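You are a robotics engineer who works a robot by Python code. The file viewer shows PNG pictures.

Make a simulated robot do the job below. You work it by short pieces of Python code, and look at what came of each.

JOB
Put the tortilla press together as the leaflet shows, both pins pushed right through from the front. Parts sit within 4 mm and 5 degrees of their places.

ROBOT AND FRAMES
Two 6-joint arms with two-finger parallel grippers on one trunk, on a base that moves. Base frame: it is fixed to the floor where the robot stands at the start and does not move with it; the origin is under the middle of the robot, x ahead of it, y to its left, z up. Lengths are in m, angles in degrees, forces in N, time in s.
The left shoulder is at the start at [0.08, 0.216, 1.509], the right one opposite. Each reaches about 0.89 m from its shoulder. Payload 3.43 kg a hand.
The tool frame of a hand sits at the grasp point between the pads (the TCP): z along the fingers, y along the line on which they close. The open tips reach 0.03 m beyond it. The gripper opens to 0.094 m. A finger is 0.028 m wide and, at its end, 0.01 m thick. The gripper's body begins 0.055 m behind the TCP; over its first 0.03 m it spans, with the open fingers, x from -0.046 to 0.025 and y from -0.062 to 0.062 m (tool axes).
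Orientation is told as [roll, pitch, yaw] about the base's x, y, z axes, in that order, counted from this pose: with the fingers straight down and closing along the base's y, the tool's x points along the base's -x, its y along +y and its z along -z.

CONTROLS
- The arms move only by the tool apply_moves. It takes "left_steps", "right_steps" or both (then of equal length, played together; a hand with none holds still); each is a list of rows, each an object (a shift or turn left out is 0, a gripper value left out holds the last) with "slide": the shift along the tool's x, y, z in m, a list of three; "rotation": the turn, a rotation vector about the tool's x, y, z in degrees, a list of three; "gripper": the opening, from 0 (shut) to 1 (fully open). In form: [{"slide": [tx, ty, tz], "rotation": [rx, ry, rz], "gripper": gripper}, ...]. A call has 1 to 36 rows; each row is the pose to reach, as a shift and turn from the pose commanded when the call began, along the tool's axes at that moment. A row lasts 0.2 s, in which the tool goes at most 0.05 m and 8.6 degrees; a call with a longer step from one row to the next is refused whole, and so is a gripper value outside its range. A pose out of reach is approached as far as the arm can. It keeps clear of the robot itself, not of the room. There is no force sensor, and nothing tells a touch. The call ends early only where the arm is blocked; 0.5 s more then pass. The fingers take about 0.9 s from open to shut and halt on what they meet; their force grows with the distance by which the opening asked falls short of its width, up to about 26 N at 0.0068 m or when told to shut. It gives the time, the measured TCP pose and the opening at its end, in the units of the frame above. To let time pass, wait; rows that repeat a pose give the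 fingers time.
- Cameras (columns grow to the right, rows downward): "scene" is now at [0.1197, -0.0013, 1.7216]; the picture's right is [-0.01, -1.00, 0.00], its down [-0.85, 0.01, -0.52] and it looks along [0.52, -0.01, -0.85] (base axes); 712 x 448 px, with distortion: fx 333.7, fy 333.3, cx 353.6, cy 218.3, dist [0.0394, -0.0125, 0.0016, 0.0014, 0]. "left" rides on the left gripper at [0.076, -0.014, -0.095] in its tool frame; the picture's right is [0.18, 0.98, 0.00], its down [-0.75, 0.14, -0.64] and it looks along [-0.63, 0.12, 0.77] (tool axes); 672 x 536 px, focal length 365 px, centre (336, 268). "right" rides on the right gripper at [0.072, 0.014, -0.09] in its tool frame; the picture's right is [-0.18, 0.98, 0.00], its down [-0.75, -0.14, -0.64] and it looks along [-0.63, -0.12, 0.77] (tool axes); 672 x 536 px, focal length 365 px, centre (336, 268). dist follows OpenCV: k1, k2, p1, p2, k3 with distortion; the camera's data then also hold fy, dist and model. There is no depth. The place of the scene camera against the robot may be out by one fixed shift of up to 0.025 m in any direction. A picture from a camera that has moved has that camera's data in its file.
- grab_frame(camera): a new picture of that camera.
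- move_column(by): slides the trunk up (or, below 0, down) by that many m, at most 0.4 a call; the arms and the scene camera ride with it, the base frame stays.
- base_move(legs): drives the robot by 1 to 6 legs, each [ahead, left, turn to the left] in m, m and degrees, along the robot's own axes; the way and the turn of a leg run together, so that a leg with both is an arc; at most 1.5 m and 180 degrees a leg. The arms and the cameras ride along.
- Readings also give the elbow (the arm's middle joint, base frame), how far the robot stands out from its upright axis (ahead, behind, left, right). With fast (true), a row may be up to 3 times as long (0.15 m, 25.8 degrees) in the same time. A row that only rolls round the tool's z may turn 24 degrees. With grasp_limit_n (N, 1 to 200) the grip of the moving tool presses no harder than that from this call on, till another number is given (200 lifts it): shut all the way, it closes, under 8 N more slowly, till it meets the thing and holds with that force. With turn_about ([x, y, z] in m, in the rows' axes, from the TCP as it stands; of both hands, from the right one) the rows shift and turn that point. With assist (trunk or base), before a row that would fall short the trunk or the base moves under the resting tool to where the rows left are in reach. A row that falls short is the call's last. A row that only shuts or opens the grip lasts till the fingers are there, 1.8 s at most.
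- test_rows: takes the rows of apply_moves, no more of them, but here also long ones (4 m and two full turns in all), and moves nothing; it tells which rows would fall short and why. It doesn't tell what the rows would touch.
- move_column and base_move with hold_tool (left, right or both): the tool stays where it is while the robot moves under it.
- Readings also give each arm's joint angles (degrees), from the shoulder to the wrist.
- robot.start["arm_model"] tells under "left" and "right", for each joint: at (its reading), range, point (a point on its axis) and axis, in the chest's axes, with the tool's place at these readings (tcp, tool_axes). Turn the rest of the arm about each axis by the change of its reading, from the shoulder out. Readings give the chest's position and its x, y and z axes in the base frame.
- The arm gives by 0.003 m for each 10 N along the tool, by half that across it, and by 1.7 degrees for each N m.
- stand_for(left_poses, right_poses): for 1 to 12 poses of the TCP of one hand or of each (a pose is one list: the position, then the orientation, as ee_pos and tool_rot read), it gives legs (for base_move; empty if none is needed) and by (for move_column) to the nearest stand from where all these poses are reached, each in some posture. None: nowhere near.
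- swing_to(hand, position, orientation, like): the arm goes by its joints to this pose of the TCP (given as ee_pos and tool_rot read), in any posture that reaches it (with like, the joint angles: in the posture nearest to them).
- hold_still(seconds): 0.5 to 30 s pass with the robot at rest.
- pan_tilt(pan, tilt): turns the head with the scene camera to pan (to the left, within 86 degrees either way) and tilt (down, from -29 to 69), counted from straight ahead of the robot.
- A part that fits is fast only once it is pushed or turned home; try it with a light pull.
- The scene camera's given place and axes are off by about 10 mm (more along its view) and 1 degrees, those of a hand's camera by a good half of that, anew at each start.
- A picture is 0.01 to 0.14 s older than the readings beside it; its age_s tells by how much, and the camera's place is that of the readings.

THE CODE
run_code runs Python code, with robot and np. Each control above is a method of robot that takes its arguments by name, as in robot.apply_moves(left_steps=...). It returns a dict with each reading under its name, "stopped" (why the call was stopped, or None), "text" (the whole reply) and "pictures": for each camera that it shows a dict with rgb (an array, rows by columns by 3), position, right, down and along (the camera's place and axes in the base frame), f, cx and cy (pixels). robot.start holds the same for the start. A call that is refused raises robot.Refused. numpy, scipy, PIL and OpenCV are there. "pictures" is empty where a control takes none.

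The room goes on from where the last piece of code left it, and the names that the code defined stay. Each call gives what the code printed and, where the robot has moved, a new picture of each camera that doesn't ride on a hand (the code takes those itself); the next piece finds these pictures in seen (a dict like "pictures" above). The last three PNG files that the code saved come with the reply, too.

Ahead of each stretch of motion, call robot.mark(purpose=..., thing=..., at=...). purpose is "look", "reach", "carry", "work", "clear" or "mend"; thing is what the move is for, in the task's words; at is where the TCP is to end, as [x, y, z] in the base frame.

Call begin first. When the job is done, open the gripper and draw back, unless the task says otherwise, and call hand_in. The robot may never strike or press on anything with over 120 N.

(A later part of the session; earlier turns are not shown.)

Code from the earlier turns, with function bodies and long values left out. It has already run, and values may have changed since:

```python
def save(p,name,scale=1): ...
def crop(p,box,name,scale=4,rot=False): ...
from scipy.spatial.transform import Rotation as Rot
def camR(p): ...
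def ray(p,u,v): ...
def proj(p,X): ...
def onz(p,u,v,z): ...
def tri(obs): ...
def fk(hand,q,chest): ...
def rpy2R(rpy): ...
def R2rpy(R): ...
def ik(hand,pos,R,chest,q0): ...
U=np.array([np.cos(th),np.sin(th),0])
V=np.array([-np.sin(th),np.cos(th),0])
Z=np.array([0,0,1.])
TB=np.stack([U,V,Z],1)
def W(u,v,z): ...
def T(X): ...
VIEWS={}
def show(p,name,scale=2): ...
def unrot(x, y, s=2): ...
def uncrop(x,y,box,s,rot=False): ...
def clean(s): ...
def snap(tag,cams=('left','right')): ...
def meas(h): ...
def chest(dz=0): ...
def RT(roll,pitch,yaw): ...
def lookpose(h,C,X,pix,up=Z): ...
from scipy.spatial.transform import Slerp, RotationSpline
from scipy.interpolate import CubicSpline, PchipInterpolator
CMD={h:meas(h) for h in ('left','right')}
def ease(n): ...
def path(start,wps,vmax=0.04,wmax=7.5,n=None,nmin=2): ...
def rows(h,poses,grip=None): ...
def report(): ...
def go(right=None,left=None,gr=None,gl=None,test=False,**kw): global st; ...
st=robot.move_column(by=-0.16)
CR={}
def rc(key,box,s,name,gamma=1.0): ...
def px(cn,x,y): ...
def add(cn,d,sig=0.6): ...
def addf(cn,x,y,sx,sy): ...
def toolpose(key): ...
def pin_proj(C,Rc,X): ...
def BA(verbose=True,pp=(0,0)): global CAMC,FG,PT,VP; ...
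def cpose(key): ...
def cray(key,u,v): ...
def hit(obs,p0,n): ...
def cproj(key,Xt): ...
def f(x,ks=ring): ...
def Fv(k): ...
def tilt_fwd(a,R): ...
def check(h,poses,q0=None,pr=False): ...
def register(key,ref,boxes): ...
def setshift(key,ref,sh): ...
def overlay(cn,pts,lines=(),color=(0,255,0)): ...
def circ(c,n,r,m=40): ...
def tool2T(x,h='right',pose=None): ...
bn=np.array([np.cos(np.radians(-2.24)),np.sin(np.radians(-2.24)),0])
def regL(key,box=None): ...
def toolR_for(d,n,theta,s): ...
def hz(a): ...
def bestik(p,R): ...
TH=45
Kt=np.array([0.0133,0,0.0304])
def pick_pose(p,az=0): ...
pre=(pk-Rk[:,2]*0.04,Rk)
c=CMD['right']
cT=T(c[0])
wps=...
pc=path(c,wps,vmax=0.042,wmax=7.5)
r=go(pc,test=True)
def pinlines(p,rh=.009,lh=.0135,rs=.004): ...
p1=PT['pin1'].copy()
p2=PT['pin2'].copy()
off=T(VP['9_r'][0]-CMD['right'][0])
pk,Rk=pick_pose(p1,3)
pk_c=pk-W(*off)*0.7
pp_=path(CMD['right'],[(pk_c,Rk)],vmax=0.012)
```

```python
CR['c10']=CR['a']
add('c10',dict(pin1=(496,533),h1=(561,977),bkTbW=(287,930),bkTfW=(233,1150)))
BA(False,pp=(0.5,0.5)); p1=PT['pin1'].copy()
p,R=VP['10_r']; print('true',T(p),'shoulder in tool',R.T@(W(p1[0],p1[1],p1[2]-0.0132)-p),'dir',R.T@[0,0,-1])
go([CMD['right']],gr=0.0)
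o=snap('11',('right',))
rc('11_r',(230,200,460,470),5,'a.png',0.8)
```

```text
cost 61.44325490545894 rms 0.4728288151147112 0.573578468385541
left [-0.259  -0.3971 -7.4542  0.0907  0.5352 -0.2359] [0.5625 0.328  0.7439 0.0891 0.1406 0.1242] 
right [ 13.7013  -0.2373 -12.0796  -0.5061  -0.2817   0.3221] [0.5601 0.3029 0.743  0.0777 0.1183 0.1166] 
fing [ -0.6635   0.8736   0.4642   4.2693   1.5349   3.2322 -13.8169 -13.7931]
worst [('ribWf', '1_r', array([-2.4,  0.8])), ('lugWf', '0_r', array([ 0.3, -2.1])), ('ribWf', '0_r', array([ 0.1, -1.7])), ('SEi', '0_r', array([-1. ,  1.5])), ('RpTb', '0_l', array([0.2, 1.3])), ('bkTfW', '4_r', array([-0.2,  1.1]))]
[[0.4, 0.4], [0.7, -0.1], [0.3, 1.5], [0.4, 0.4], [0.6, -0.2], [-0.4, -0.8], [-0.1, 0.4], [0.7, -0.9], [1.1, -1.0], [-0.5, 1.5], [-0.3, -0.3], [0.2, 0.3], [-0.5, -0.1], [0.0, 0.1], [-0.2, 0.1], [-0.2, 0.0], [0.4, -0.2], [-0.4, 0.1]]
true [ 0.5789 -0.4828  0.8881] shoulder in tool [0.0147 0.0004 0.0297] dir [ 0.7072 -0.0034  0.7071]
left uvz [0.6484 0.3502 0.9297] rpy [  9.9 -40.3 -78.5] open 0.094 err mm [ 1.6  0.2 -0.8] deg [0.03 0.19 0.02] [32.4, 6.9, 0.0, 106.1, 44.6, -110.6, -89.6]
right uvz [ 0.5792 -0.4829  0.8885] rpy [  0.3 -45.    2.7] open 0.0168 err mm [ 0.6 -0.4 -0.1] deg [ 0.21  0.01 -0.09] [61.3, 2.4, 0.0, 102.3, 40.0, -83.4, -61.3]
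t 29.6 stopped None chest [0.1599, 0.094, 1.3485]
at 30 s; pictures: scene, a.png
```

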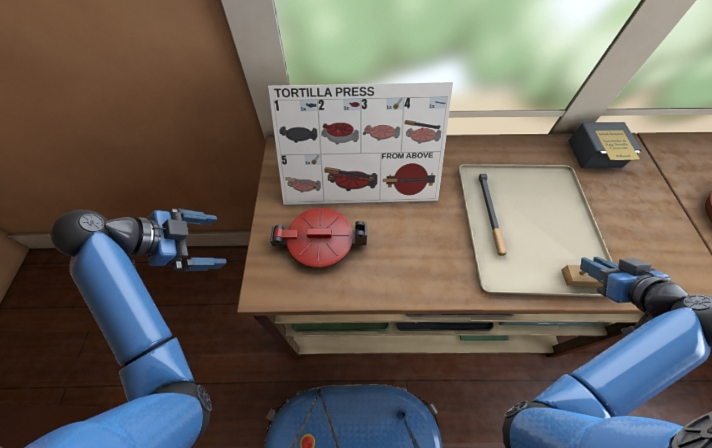

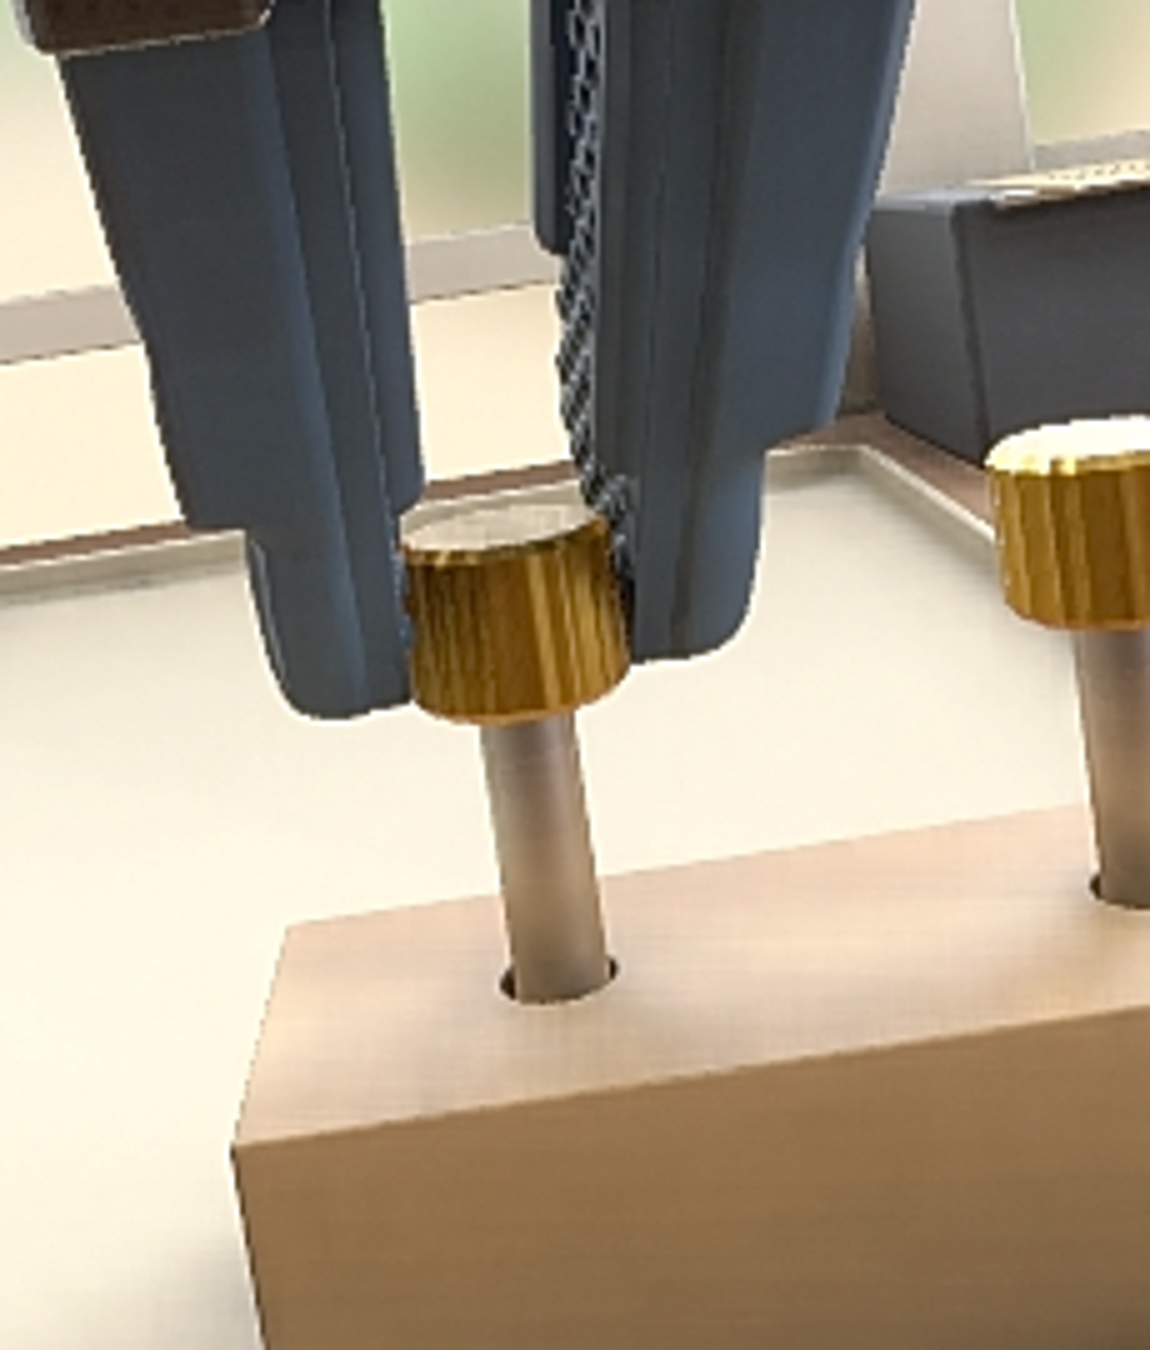

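```python
Sp=np.array([0.0147,0,0.0297]); dp=np.array([1,0,1])/np.sqrt(2); Lp=0.052
Ri=toolR_for(bn,hz(87.76+180),TH,1); print(T(Ri[:,0]),T(Ri[:,2]),T(Ri@dp))
def ins_pose(hole,back,R=None,S=None):
    R=Ri if R is None else R; S=Sp if S is None else S
    return W(*(hole-bn*back))-R@S,R
Lh=PT['Lh'].copy();print(Lh,PT['Lhb'])
pre=ins_pose(Lh,Lp+0.013); print(T(pre[0]))
c=CMD['right']
def roll(R,a): return R@Rot.from_rotvec([0,0,np.radians(a)]).as_matrix()
print(np.degrees(Rot.from_matrix(c[1].T@Ri).as_rotvec()))
up1=path(c,[(c[0]+[0,0,0.04],c[1])],vmax=0.012)
mid=RT(0,-45,0)
wps=[(c[0]+[0,0,0.032],c[1]),(c[0]+[0,0,0.05]+V*0.004,roll(c[1],-2)),(W(0.59,-0.33,0.95),roll(mid,-45)),(W(0.595,-0.1,0.94),roll(mid,-105)),(W(0.59,0.13,0.90),roll(Ri,18)),(pre[0]+[0,0,0.018]-V*0.008,roll(Ri,1.5)),pre]
def path2(start,wps,speeds,wmax=7.5):
    """like path, with a top speed for each stretch"""
    pts=[start]+list(wps); d=[0]
    for a,b,v in zip(pts[:-1],pts[1:],speeds):
        d.append(d[-1]+max(np.linalg.norm(b[0]-a[0])/v,np.degrees(Rot.from_matrix(a[1].T@b[1]).magnitude())/wmax,1e-3))
    d=np.array(d); ps=PchipInterpolator(d,np.array([T(p[0]) for p in pts])); sl=Slerp(d,Rot.from_matrix([p[1] for p in pts]))
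    n=int(np.ceil(d[-1]))
    while True:
        w=np.ones(n); w[0]=w[-1]=0.5 if n>3 else 1
        s=np.clip(np.cumsum(w)/w.sum()*d[-1],0,d[-1]); g=[(TB@ps(x),sl(x).as_matrix()) for x in s]; q=[start]+g
        if all(np.linalg.norm(b[0]-a[0])<=0.049 and np.degrees(Rot.from_matrix(a[1].T@b[1]).magnitude())<=8.5 for a,b in zip(q[:-1],q[1:])): return g
        n+=1
pc=path2(c,wps,[.012,.018,.04,.042,.04,.028,.012],wmax=7.8); print(len(pc))
Q=check('right',pc)
for p,R in pc: print(T(p),'tip',T(p+R@(Sp+dp*Lp)))
r=go(pc,test=True)
```

```text
[ 0.7066 -0.0276  0.7071] [ 0.7066 -0.0276 -0.7071] [ 0.9992 -0.0391  0.    ]
[0.687  0.221  0.8355] [0.7196 0.2195 0.8357]
[0.5907 0.2248 0.8461]
[   0.        5.7014 -176.2032]
29
worst 0.0 min [ -65.  -24.    0.   81.  -42.  -90. -111.] max [ 61.  13.   0. 137.  40. -67. -57.] max step [9. 4. 0. 7. 7. 3. 6.]
[ 0.5785 -0.4825  0.8932] tip [ 0.5891 -0.4819  0.8098]
[ 0.5785 -0.4825  0.9049] tip [ 0.5891 -0.4819  0.8215]
[ 0.5785 -0.4825  0.9191] tip [ 0.5891 -0.4819  0.8357]
[ 0.5785 -0.4791  0.9378] tip [ 0.5892 -0.4801  0.8545]
[ 0.5793 -0.4665  0.9425] tip [ 0.5907 -0.4745  0.8596]
[ 0.5816 -0.4408  0.9458] tip [ 0.5943 -0.4563  0.8641]
[ 0.5847 -0.4072  0.9481] tip [ 0.5993 -0.4298  0.8684]
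[ 0.5876 -0.3707  0.9494] tip [ 0.6049 -0.3999  0.8725]
[ 0.5897 -0.3364  0.95  ] tip [ 0.6103 -0.3717  0.8765]
[ 0.5908 -0.3064  0.9499] tip [ 0.6151 -0.3466  0.8801]
[ 0.5918 -0.2764  0.9493] tip [ 0.6203 -0.3207  0.8837]
[ 0.5927 -0.2462  0.9483] tip [ 0.6257 -0.2937  0.8873]
[ 0.5935 -0.2157  0.947 ] tip [ 0.6313 -0.2655  0.8908]
[ 0.5942 -0.185   0.9454] tip [ 0.637  -0.2361  0.8942]
[ 0.5947 -0.1539  0.9435] tip [ 0.6425 -0.2053  0.8974]
[ 0.5949 -0.1224  0.9415] tip [ 0.6479 -0.1732  0.9004]
[ 0.595  -0.0905  0.9393] tip [ 0.6528 -0.1397  0.9032]
[ 0.5945 -0.0573  0.936 ] tip [ 0.6569 -0.1042  0.9046]
[ 0.5937 -0.0231  0.9315] tip [ 0.6604 -0.0667  0.9046]
[0.5927 0.0116 0.9259] tip [ 0.6633 -0.0279  0.9031]
[0.5916 0.0459 0.9195] tip [0.6658 0.0113 0.9003]
[0.5907 0.0793 0.9125] tip [0.6679 0.0501 0.8963]
[0.5901 0.1111 0.9049] tip [0.6698 0.0879 0.8913]
[0.59   0.1412 0.8969] tip [0.6714 0.1237 0.8848]
[0.5903 0.1737 0.8865] tip [0.6725 0.1606 0.8752]
[0.5906 0.2022 0.8746] tip [0.6735 0.1935 0.8638]
[0.5907 0.2175 0.863 ] tip [0.674  0.213  0.8523]
[0.5907 0.2237 0.8517] tip [0.674  0.2201 0.8411]
[0.5907 0.2248 0.8461] tip [0.674  0.2215 0.8355]
right hand would fall short: row 10, 11, 12, 13, 14, 15, 16, 17, 18, 19, 20, 21, 22, 23, 24, 25, 26, 27, 28, 29 (row 10: the arm would meet the robot's body; short by 0.016 m and 4.0 degrees; no clear posture reaches the last pose from here; it does with the base 0.0 m ahead and 0.1 to the left; it does with the tool turned by [21.0, 5.0, 21.0] degrees about the base axes; with assist the robot looks for a place from which the rows are in reach)
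at 30 s; pictures: scene
```

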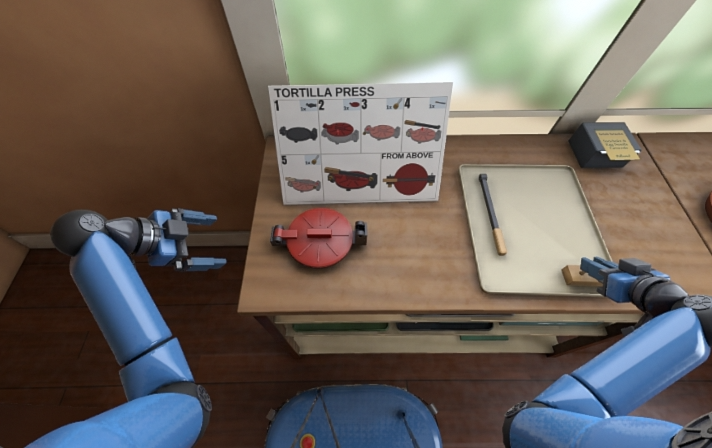

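```python
def pl_(pose): return [float(x) for x in pose[0]]+[float(x) for x in R2rpy(pose[1])]
Rh=PT['Rh'].copy()
sets={'Lins':[ins_pose(Lh,Lp+.013),ins_pose(Lh,0)],
'Rins':[ins_pose(Rh,Lp+.013),ins_pose(Rh,0)],
'lever':[(W(0.77,-0.32,0.836),RT(0,0,0)),(W(0.77,-0.32,0.92),RT(0,0,0)),(W(0.705,0.13,0.885),RT(0,0,-92))],
'pin2':[pick_pose(p2,0),pick_pose(p2,-30)]}
print(st['robot x, y, heading'],T([*st['robot x, y, heading'][:2],0]))
for k,v in sets.items():
    r=robot.stand_for(right_poses=[pl_(x) for x in v]); print(k,r['text'] if isinstance(r,dict) and 'text' in r else r)
r=robot.stand_for(right_poses=[pl_(x) for v in sets.values() for x in v]); print('all',r)
```

```text
[0.1569, 0.0946, 15.3] [0.176  0.0508 0.    ]
Lins legs: [[0.0, 0.0, 15.0]]
by: 0.0
Rins legs: []
by: 0.0
lever legs: [[0.075, 0.0, 0.0]]
by: 0.0
pin2 legs: []
by: 0.0
all {'stopped': None, 'text': 'legs: [[0.0, 0.0, 15.0]]\nby: 0.0', 'legs': [[0.0, 0.0, 15.0]], 'by': 0.0, 'pictures': {}}
at 30 s; pictures: scene
```

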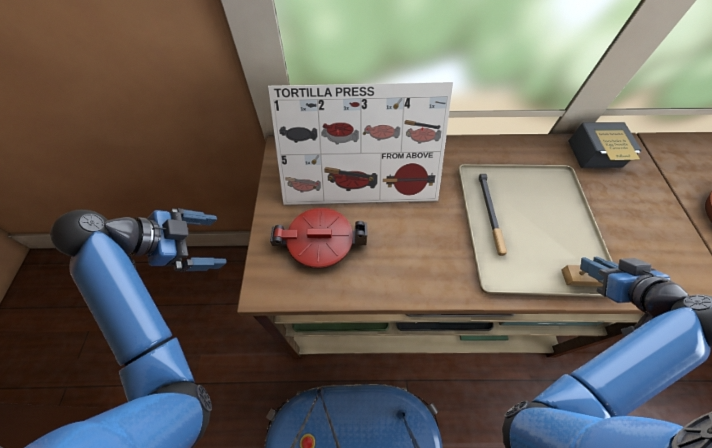

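```python
import re
print(np.round(Q[[8,9,10,-1]],0))
q0=np.array(st['right_joint angles'],float)
for j1 in (40,20,0,-20,-35,-45,-55,-62,-68):
    qs=[np.array([q0[0]+(j1-q0[0])*t,q0[1]+(35-q0[1])*min(1,t*3),0,90,40*(1-t),-70,-60]) for t in np.linspace(0.1,1,10)]
    j2s=list(range(32,-34,-3))
    qs+=[np.array([j1,j2,0,90+max(0,(20-j2))*0.6,0,-70,-60]) for j2 in j2s]
    poses=[fk('right',q,chest())[:2] for q in qs]
    r=robot.test_rows(right_steps=rows('right',poses))
    m=re.search(r'\(row (\d+): ([^;]*)',r['text'])
    print(j1,(np.round(qs[int(m.group(1))-1]),m.group(2)) if m else r['text'])
```

```text
[[  42.  -13.    0.  130.   29.  -81.  -81.]
 [  36.  -17.    0.  132.   26.  -78.  -85.]
 [  30.  -19.    0.  134.   22.  -75.  -87.]
 [ -65.   13.    0.   81.  -42.  -77. -110.]]
40 (array([ 40., -16.,   0., 112.,   0., -70., -60.]), "the arm would meet the robot's body")
20 (array([ 20., -28.,   0., 119.,   0., -70., -60.]), "the arm would meet the robot's body")
0 every row is in reach
-20 every row is in reach
-35 every row is in reach
-45 every row is in reach
-55 every row is in reach
-62 (array([-62.,  35.,   0.,  90.,   0., -70., -60.]), 'the arm would meet the other arm')
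-68 (array([-68.,  35.,   0.,  90.,   0., -70., -60.]), 'the arm would meet the other arm')
at 30 s; pictures: scene
```

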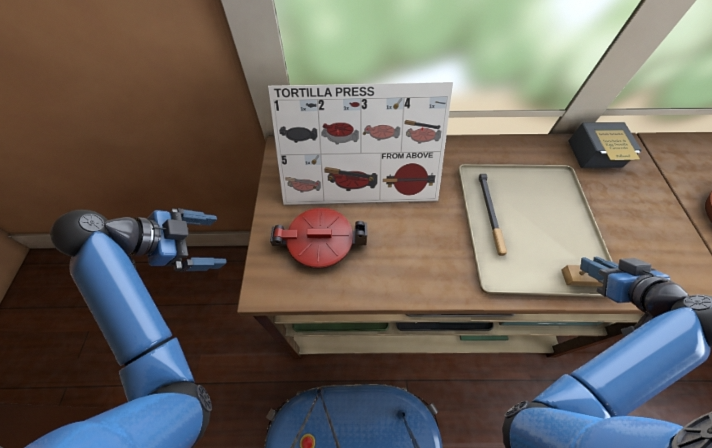

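```python
def carry_wps(c,pre):
    return [(c[0]+[0,0,0.032],c[1]),(c[0]+[0,0,0.05]+V*0.004,roll(c[1],-2)),(W(0.625,-0.33,0.945),roll(RT(0,-36,0),-45)),(W(0.635,-0.1,0.94),roll(RT(0,-36,0),-105)),(W(0.595,0.13,0.90),roll(Ri,18)),(pre[0]+[0,0,0.018]-V*0.008,roll(Ri,1.5)),pre]
pc=path2(c,carry_wps(c,pre),[.012,.018,.04,.042,.04,.028,.012],wmax=7.8); print(len(pc))
Q=check('right',pc); print(np.round(Q[-6:]))
r=go(pc,test=True)
```

```text
29
worst 0.0 min [ -65.  -12.    0.   81.  -42.  -91. -111.] max [ 61.  13.   0. 131.  40. -77. -57.] max step [8. 4. 0. 7. 5. 2. 5.]
[[ -59.    2.    0.  104.  -38.  -82. -106.]
 [ -61.    6.    0.   97.  -40.  -82. -107.]
 [ -63.   10.    0.   90.  -41.  -81. -109.]
 [ -64.   12.    0.   85.  -41.  -79. -111.]
 [ -65.   13.    0.   82.  -42.  -78. -110.]
 [ -65.   13.    0.   81.  -42.  -77. -110.]]
right hand would fall short: row 24, 25, 26, 27, 28, 29 (row 24: the arm would meet the robot's body; short by 0.011 m and 3.0 degrees; no clear posture reaches the last pose from here; it does with the base 0.0 m ahead and 0.1 to the left; it does with the tool turned by [21.0, 5.0, 21.0] degrees about the base axes; with assist the robot looks for a place from which the rows are in reach)
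at 30 s; pictures: scene
```

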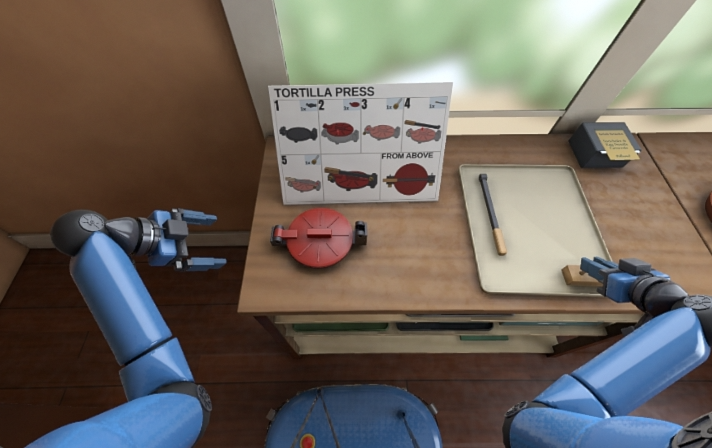

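```python
def chest_turn(a,ahead=0,left=0):
    cp,cR=chest(); Rz=Rot.from_euler('z',a,degrees=True).as_matrix(); return cp+U*ahead+V*left,Rz@cR
for a in (13,16,19):
    chh=chest_turn(a); print('turn',a)
    for nm,ps,q0_ in [('Lins',sets['Lins'],[-50,13,0,80,-40,-76,-110]),('Rins',sets['Rins'],[-40,-10,0,110,-30,-70,-130]),('lever',sets['lever'],[20,30,0,70,0,-90,0]),('pin2',[pick_pose(p2,0),pick_pose(p2,-20),pick_pose(p2,-45)],[60,0,0,100,30,-80,-50])]:
        print('  ',nm,[ (np.round(q).astype(int).tolist(),round(e,1)) for q,e in [ik('right',p,R,chh,q0_) for p,R in ps]])
    print('   left',ik('left',*CMD['left'],chh,st['left_joint angles']))
S3=VIEWS['3_s']
print('base outline',[T(onz(S3,*q,0.28))[:2]-[0.176,0.051] for q in [(350,388),(400,390),(420,398),(433,412),(290,398)]])
print('table edge',hit(px('F8_r' if 'F8_r' in CR else Fv('8_r'),105,375),[0,0,.802],Z), 'shelf foot',T(onz(S3,400,354,0.05)))
```

```text
turn 13
   Lins [([-56, 7, 0, 89, -43, -82, -108], np.float64(0.0)), ([-48, 11, 0, 84, -41, -75, -113], np.float64(0.0))]
   Rins [([-39, -21, 0, 122, -37, -74, -124], np.float64(0.0)), ([-28, -14, 0, 116, -31, -69, -135], np.float64(0.0))]
   lever [([34, 24, 0, 75, 0, -98, -21], np.float64(0.0)), ([34, 26, 0, 87, 0, -112, -21], np.float64(0.0)), ([-21, 22, 0, 86, 0, -108, 126], np.float64(0.0))]
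   pin2 [([85, 9, 0, 95, 42, -87, -68], np.float64(0.0)), ([81, 1, 0, 104, 33, -74, -48], np.float64(0.0)), ([71, -4, 0, 110, 11, -62, -15], np.float64(0.0))]
   left (array([  14.3969,   12.5433,    0.    ,   98.8294,   43.5203, -106.1448,  -87.4897]), np.float64(1.2341105734053331e-12))
turn 16
   Lins [([-54, 5, 0, 91, -43, -83, -107], np.float64(0.0)), ([-46, 9, 0, 86, -41, -76, -113], np.float64(0.0))]
   Rins [([-37, -23, 0, 123, -37, -74, -123], np.float64(0.0)), ([-25, -16, 0, 118, -31, -69, -134], np.float64(0.0))]
   lever [([38, 22, 0, 77, 0, -99, -22], np.float64(0.0)), ([38, 25, 0, 88, 0, -113, -22], np.float64(0.0)), ([-18, 20, 0, 89, 0, -109, 126], np.float64(0.0))]
   pin2 [([89, 9, 0, 94, 43, -88, -69], np.float64(0.0)), ([86, 2, 0, 103, 34, -75, -50], np.float64(0.0)), ([76, -4, 0, 109, 12, -62, -17], np.float64(0.0))]
   left (array([  10.5279,   14.0901,    0.    ,   96.6854,   43.2583, -105.1537,  -87.3037]), np.float64(3.5678290933616554e-11))
turn 19
   Lins [([-52, 4, 0, 93, -43, -83, -107], np.float64(0.0)), ([-44, 7, 0, 89, -41, -77, -113], np.float64(0.0))]
   Rins [([-35, -25, 0, 124, -38, -74, -122], np.float64(0.0)), ([-22, -18, 0, 119, -31, -68, -134], np.float64(0.0))]
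   lever [([42, 21, 0, 78, 0, -100, -23], np.float64(0.0)), ([42, 24, 0, 90, 0, -114, -23], np.float64(0.0)), ([-15, 18, 0, 91, 0, -110, 126], np.float64(0.0))]
   pin2 [([94, 10, 0, 93, 43, -89, -71], np.float64(0.0)), ([90, 2, 0, 102, 35, -76, -51], np.float64(0.0)), ([81, -4, 0, 109, 14, -62, -19], np.float64(0.0))]
   left (array([   6.769 ,   15.7105,    0.    ,   94.3917,   43.009 , -104.176 ,  -87.243 ]), np.float64(2.526324357109826e-13))
base outline [array([0.228 , 0.0079]), array([ 0.2196, -0.1617]), array([ 0.1953, -0.2264]), array([ 0.1551, -0.2638]), array([0.2024, 0.2097])]
table edge [0.5368 0.295  0.802 ] shelf foot [ 0.5466 -0.152   0.05  ]
at 30 s; pictures: none, as the robot has not moved
```

```python
robot.mark(purpose='carry',thing='first pin',at=list(pre[0]))
c=CMD['right']
go(path(c,[(c[0]+[0,0,0.052],c[1])],vmax=0.014))
o=snap('12',('right',))
rc('12_r',(230,200,460,536),4,'a.png',0.8)
```

```text
left uvz [0.6484 0.3502 0.9297] rpy [  9.9 -40.3 -78.5] open 0.094 err mm [ 1.6  0.2 -0.8] deg [0.03 0.19 0.02] [32.4, 6.9, 0.0, 106.1, 44.6, -110.6, -89.6]
right uvz [ 0.5774 -0.4832  0.9403] rpy [  0.3 -45.    2.6] open 0.0168 err mm [-1.1 -0.7 -0.3] deg [ 0.21  0.01 -0.19] [61.4, 4.2, 0.0, 109.7, 39.7, -90.6, -55.4]
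t 31.0 stopped None chest [0.16, 0.0939, 1.3485]
at 31 s; pictures: scene, a.png
```

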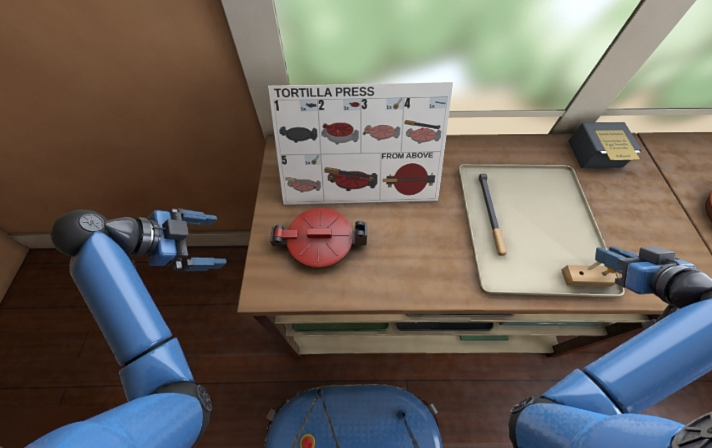

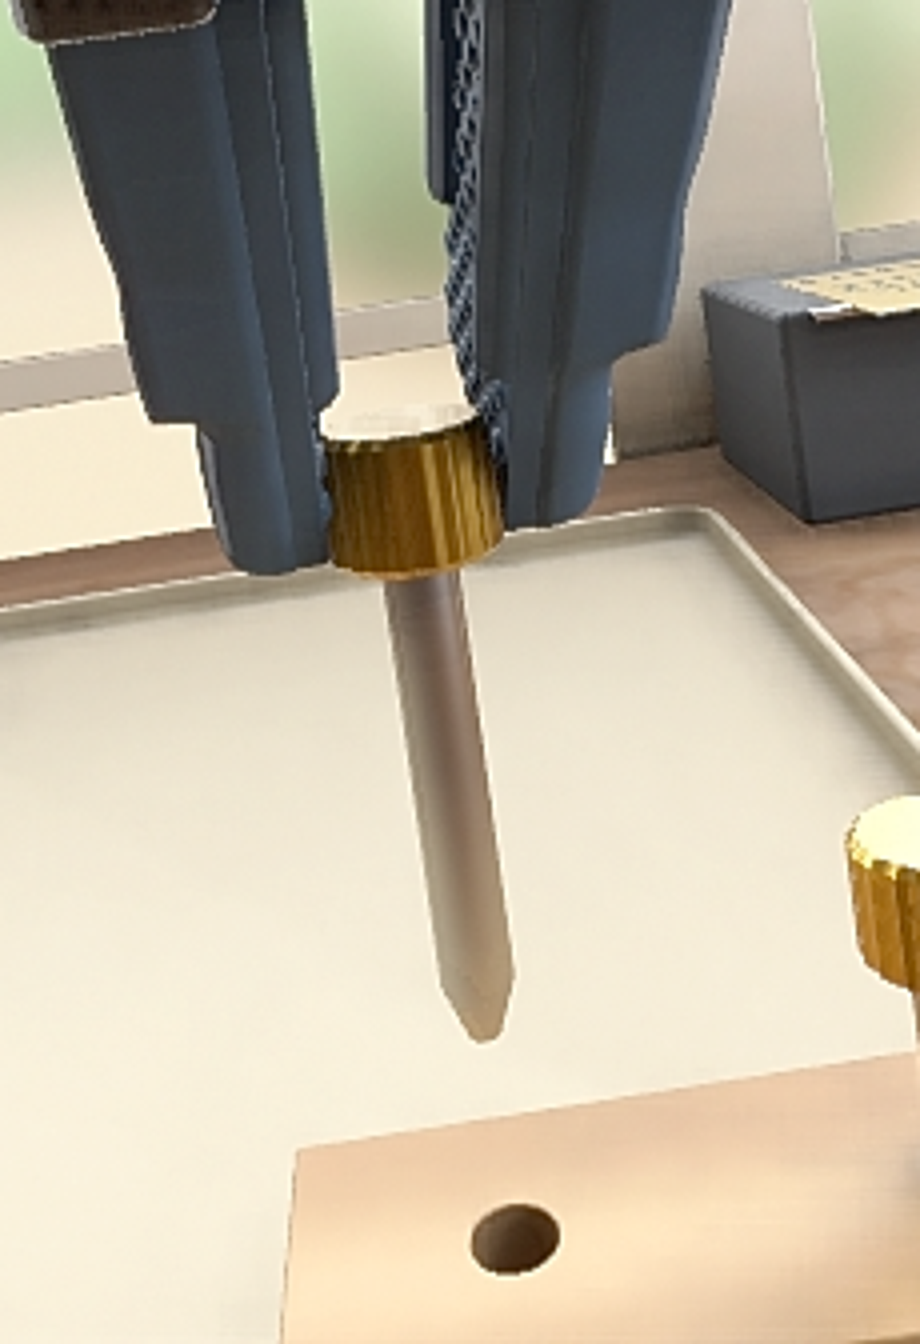

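```python
CR['c12']=CR['a']
st=robot.base_move(legs=[[-0.02,0.003,16.0]],hold_tool='left')
print(st['robot x, y, heading'],st['stopped'])
for h in CMD: CMD[h]=meas(h)
report()
c=CMD['right']
wps=[(W(0.68,-0.12,0.94),roll(RT(0,-38,8),-85)),(W(0.605,0.13,0.905),roll(Ri,22)),(pre[0]+[0,0,0.018]-V*0.008,roll(Ri,2)),pre]
pc=path2(c,wps,[.042,.04,.028,.012],wmax=7.8); print(len(pc))
Q=check('right',pc)
for p,R in pc: print(T(p),'tip',T(p+R@(Sp+dp*Lp)))
r=go(pc,test=True)
```

```text
[0.1408, 0.0886, 30.7] None
left uvz [0.6467 0.3491 0.9294] rpy [ 10.2 -40.3 -79. ] open 0.094 err mm [0. 0. 0.] deg [0. 0. 0.] [9.3, 16.9, 0.0, 92.6, 42.8, -103.4, -87.5]
right uvz [ 0.6884 -0.3534  0.94  ] rpy [  0.3 -45.1  18.5] open 0.0168 err mm [0. 0. 0.] deg [0. 0. 0.] [61.4, 4.2, 0.0, 109.7, 39.7, -90.5, -55.4]
t 34.1 stopped None chest [0.1399, 0.0889, 1.3492]
24
worst 0.0 min [ -52.  -13.    0.   90.  -42.  -90. -110.] max [ 60.   6.   0. 130.  39. -78. -58.] max step [8. 4. 0. 6. 6. 1. 5.]
[ 0.6884 -0.343   0.94  ] tip [ 0.6989 -0.3429  0.8566]
[ 0.6882 -0.3216  0.94  ] tip [ 0.7002 -0.3287  0.8571]
[ 0.6878 -0.2995  0.94  ] tip [ 0.7019 -0.3135  0.8583]
[ 0.6872 -0.2767  0.94  ] tip [ 0.7041 -0.2972  0.8603]
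[ 0.6865 -0.2531  0.94  ] tip [ 0.7067 -0.2797  0.8628]
[ 0.6856 -0.229   0.94  ] tip [ 0.7096 -0.2609  0.8661]
[ 0.6845 -0.2042  0.94  ] tip [ 0.7128 -0.2407  0.8698]
[ 0.6833 -0.1788  0.94  ] tip [ 0.7162 -0.2192  0.8741]
[ 0.6819 -0.1528  0.94  ] tip [ 0.7198 -0.1961  0.8787]
[ 0.6804 -0.1264  0.94  ] tip [ 0.7233 -0.1716  0.8836]
[ 0.6775 -0.0989  0.9396] tip [ 0.7258 -0.1452  0.8886]
[ 0.6711 -0.0696  0.9379] tip [ 0.7246 -0.1159  0.8924]
[ 0.6619 -0.0389  0.935 ] tip [ 0.7205 -0.0841  0.8951]
[ 0.6509 -0.0074  0.9311] tip [ 0.7143 -0.0505  0.8967]
[0.639  0.0243 0.9264] tip [ 0.707  -0.0157  0.8973]
[0.6273 0.0558 0.9209] tip [0.6994 0.0198 0.8968]
[0.6167 0.0865 0.9148] tip [0.6924 0.0554 0.8955]
[0.6082 0.1158 0.9084] tip [0.6869 0.0903 0.8932]
[0.6022 0.1444 0.9009] tip [0.6829 0.1244 0.8883]
[0.5966 0.1757 0.8893] tip [0.6785 0.1607 0.8777]
[0.5922 0.2028 0.8756] tip [0.675  0.1931 0.8647]
[0.5907 0.2176 0.8628] tip [0.674  0.2126 0.8522]
[0.5907 0.2237 0.8516] tip [0.674  0.2199 0.841 ]
[0.5907 0.2248 0.8461] tip [0.674  0.2215 0.8355]
every row is in reach
at 34 s; pictures: scene
```

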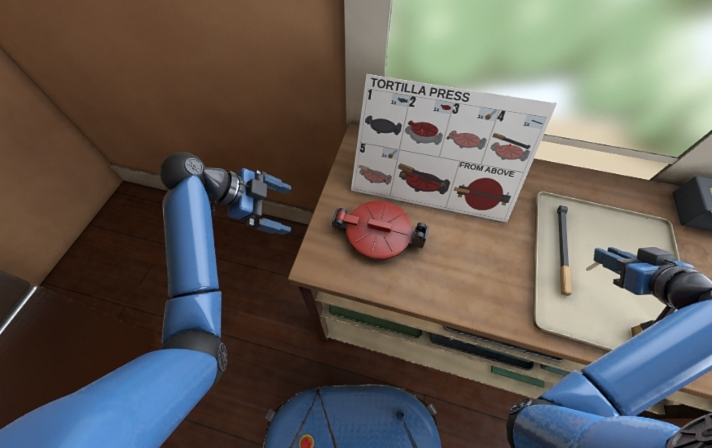

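```python
o=snap('13',('left','right'))
go(pc)
o=snap('14',('left','right'))
show(o['right'],'r.png')
rc('14_l',(295,260,495,425),7,'a.png',0.6)
show(VIEWS['13_r'],'b.png')
```

```text
left uvz [0.6465 0.3491 0.9295] rpy [ 10.2 -40.3 -79. ] open 0.094 err mm [-0.2 -0.   0.1] deg [0. 0. 0.] [9.3, 16.9, 0.0, 92.6, 42.8, -103.4, -87.5]
right uvz [0.5892 0.2256 0.8462] rpy [ -0.3  45.1 177.7] open 0.0168 err mm [-1.5  0.8  0.1] deg [ 0.21 -0.11  0.15] [-51.8, 6.3, 0.0, 90.0, -42.2, -80.1, -109.0]
t 40.0 stopped None chest [0.1395, 0.0889, 1.3492]
at 40 s; pictures: scene, r.png, a.png, b.png
```

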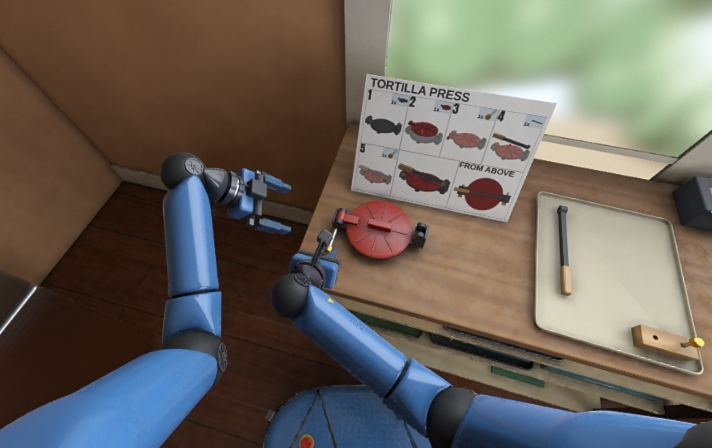

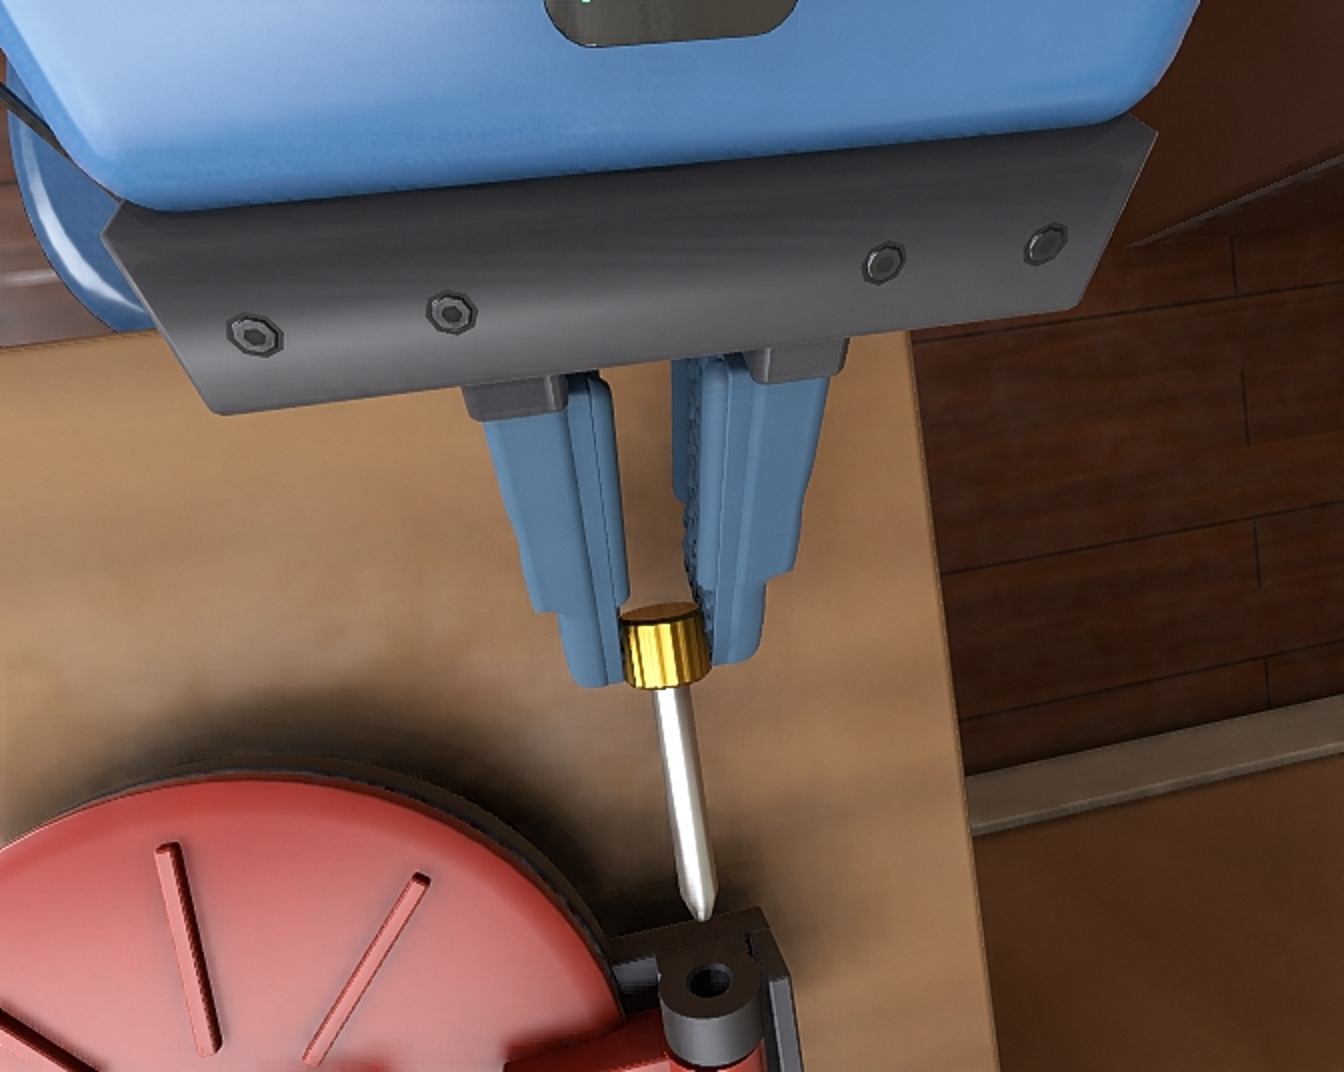

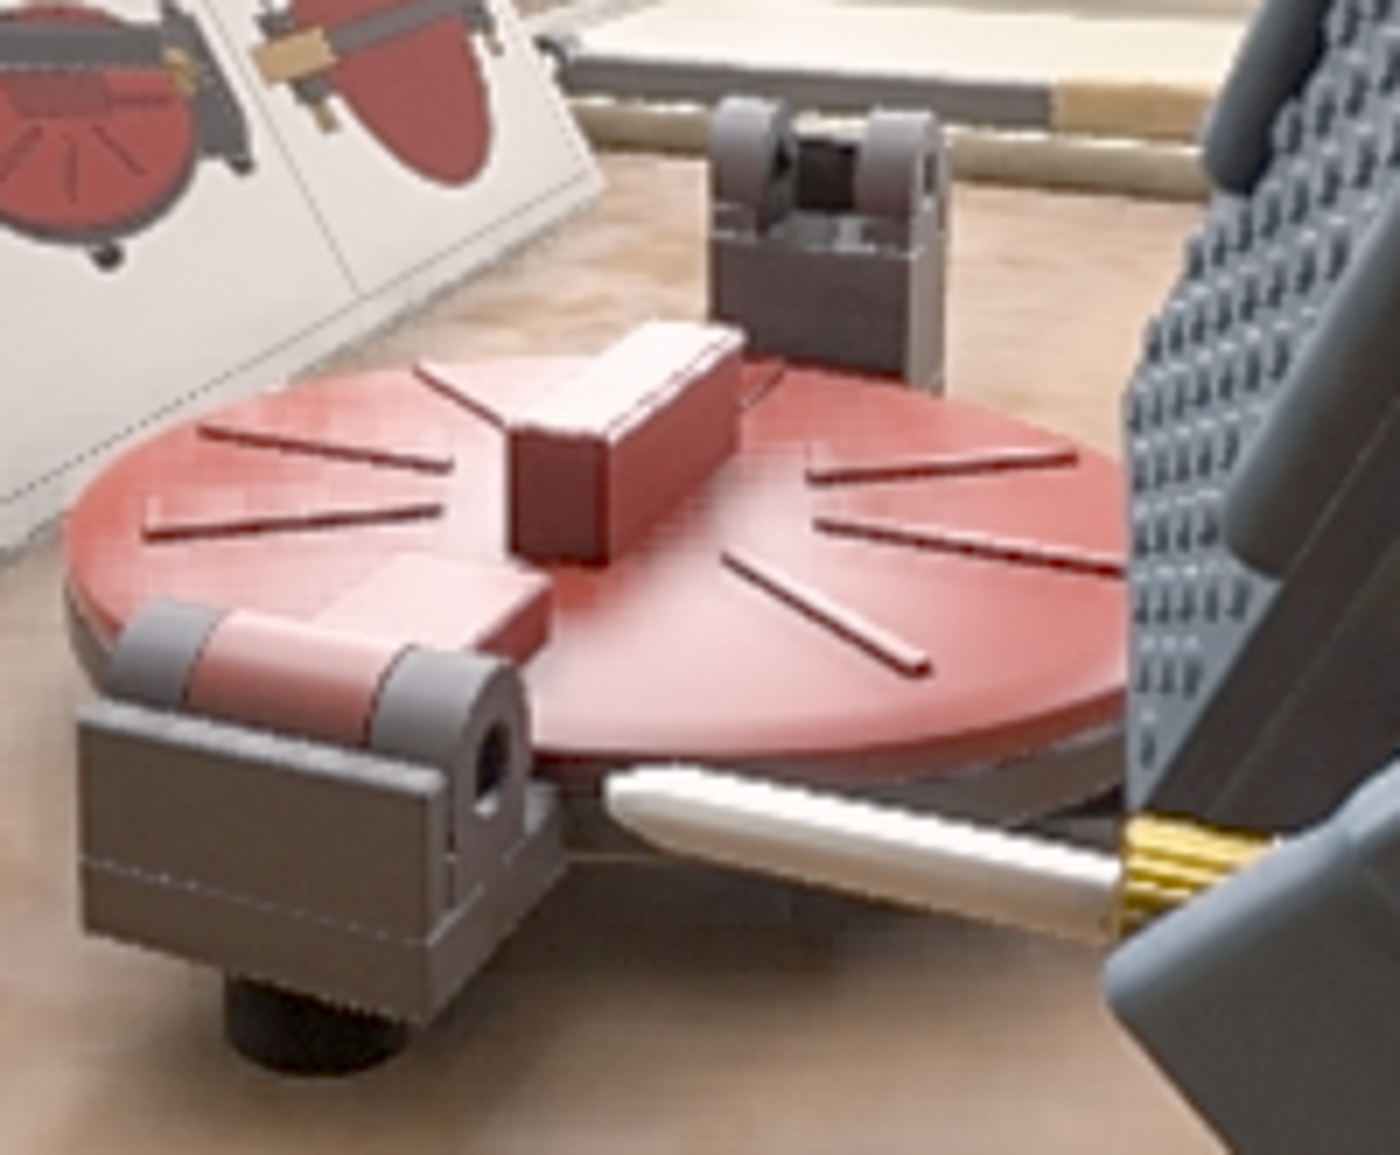

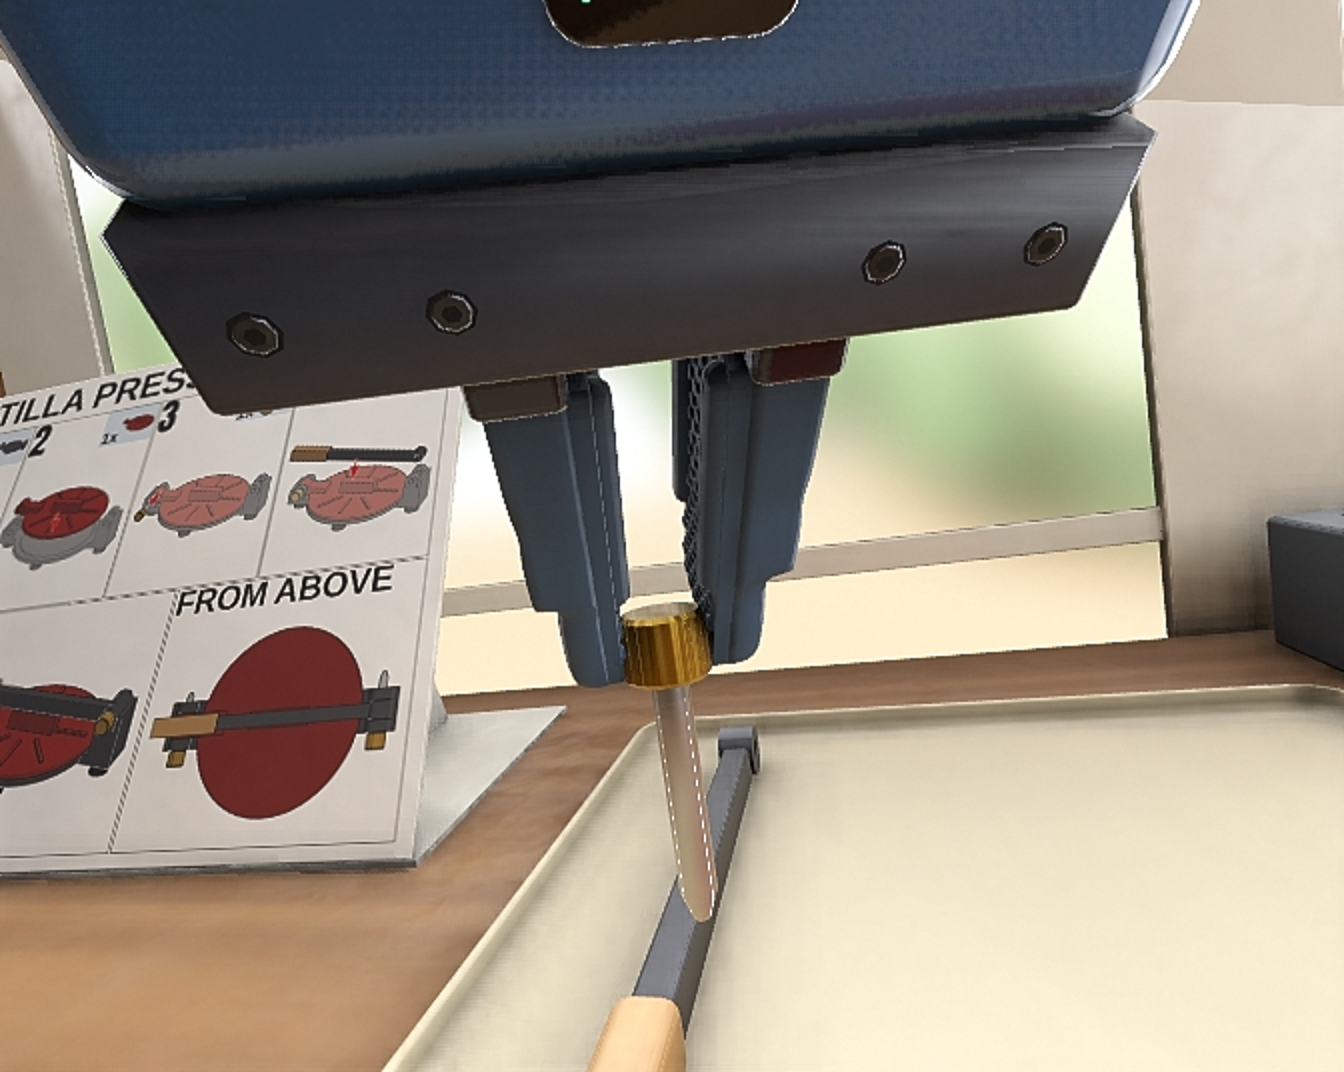

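```python
rc('14_l',(300,335,480,420),8,'c14l.png',0.6)
rc('14_r',(290,290,420,536),5.5,'c14r.png',0.55)
rc('14_r',(310,430,410,536),12,'c14r2.png',0.5)
```

```text
at 40 s; pictures: c14l.png, c14r.png, c14r2.png
```

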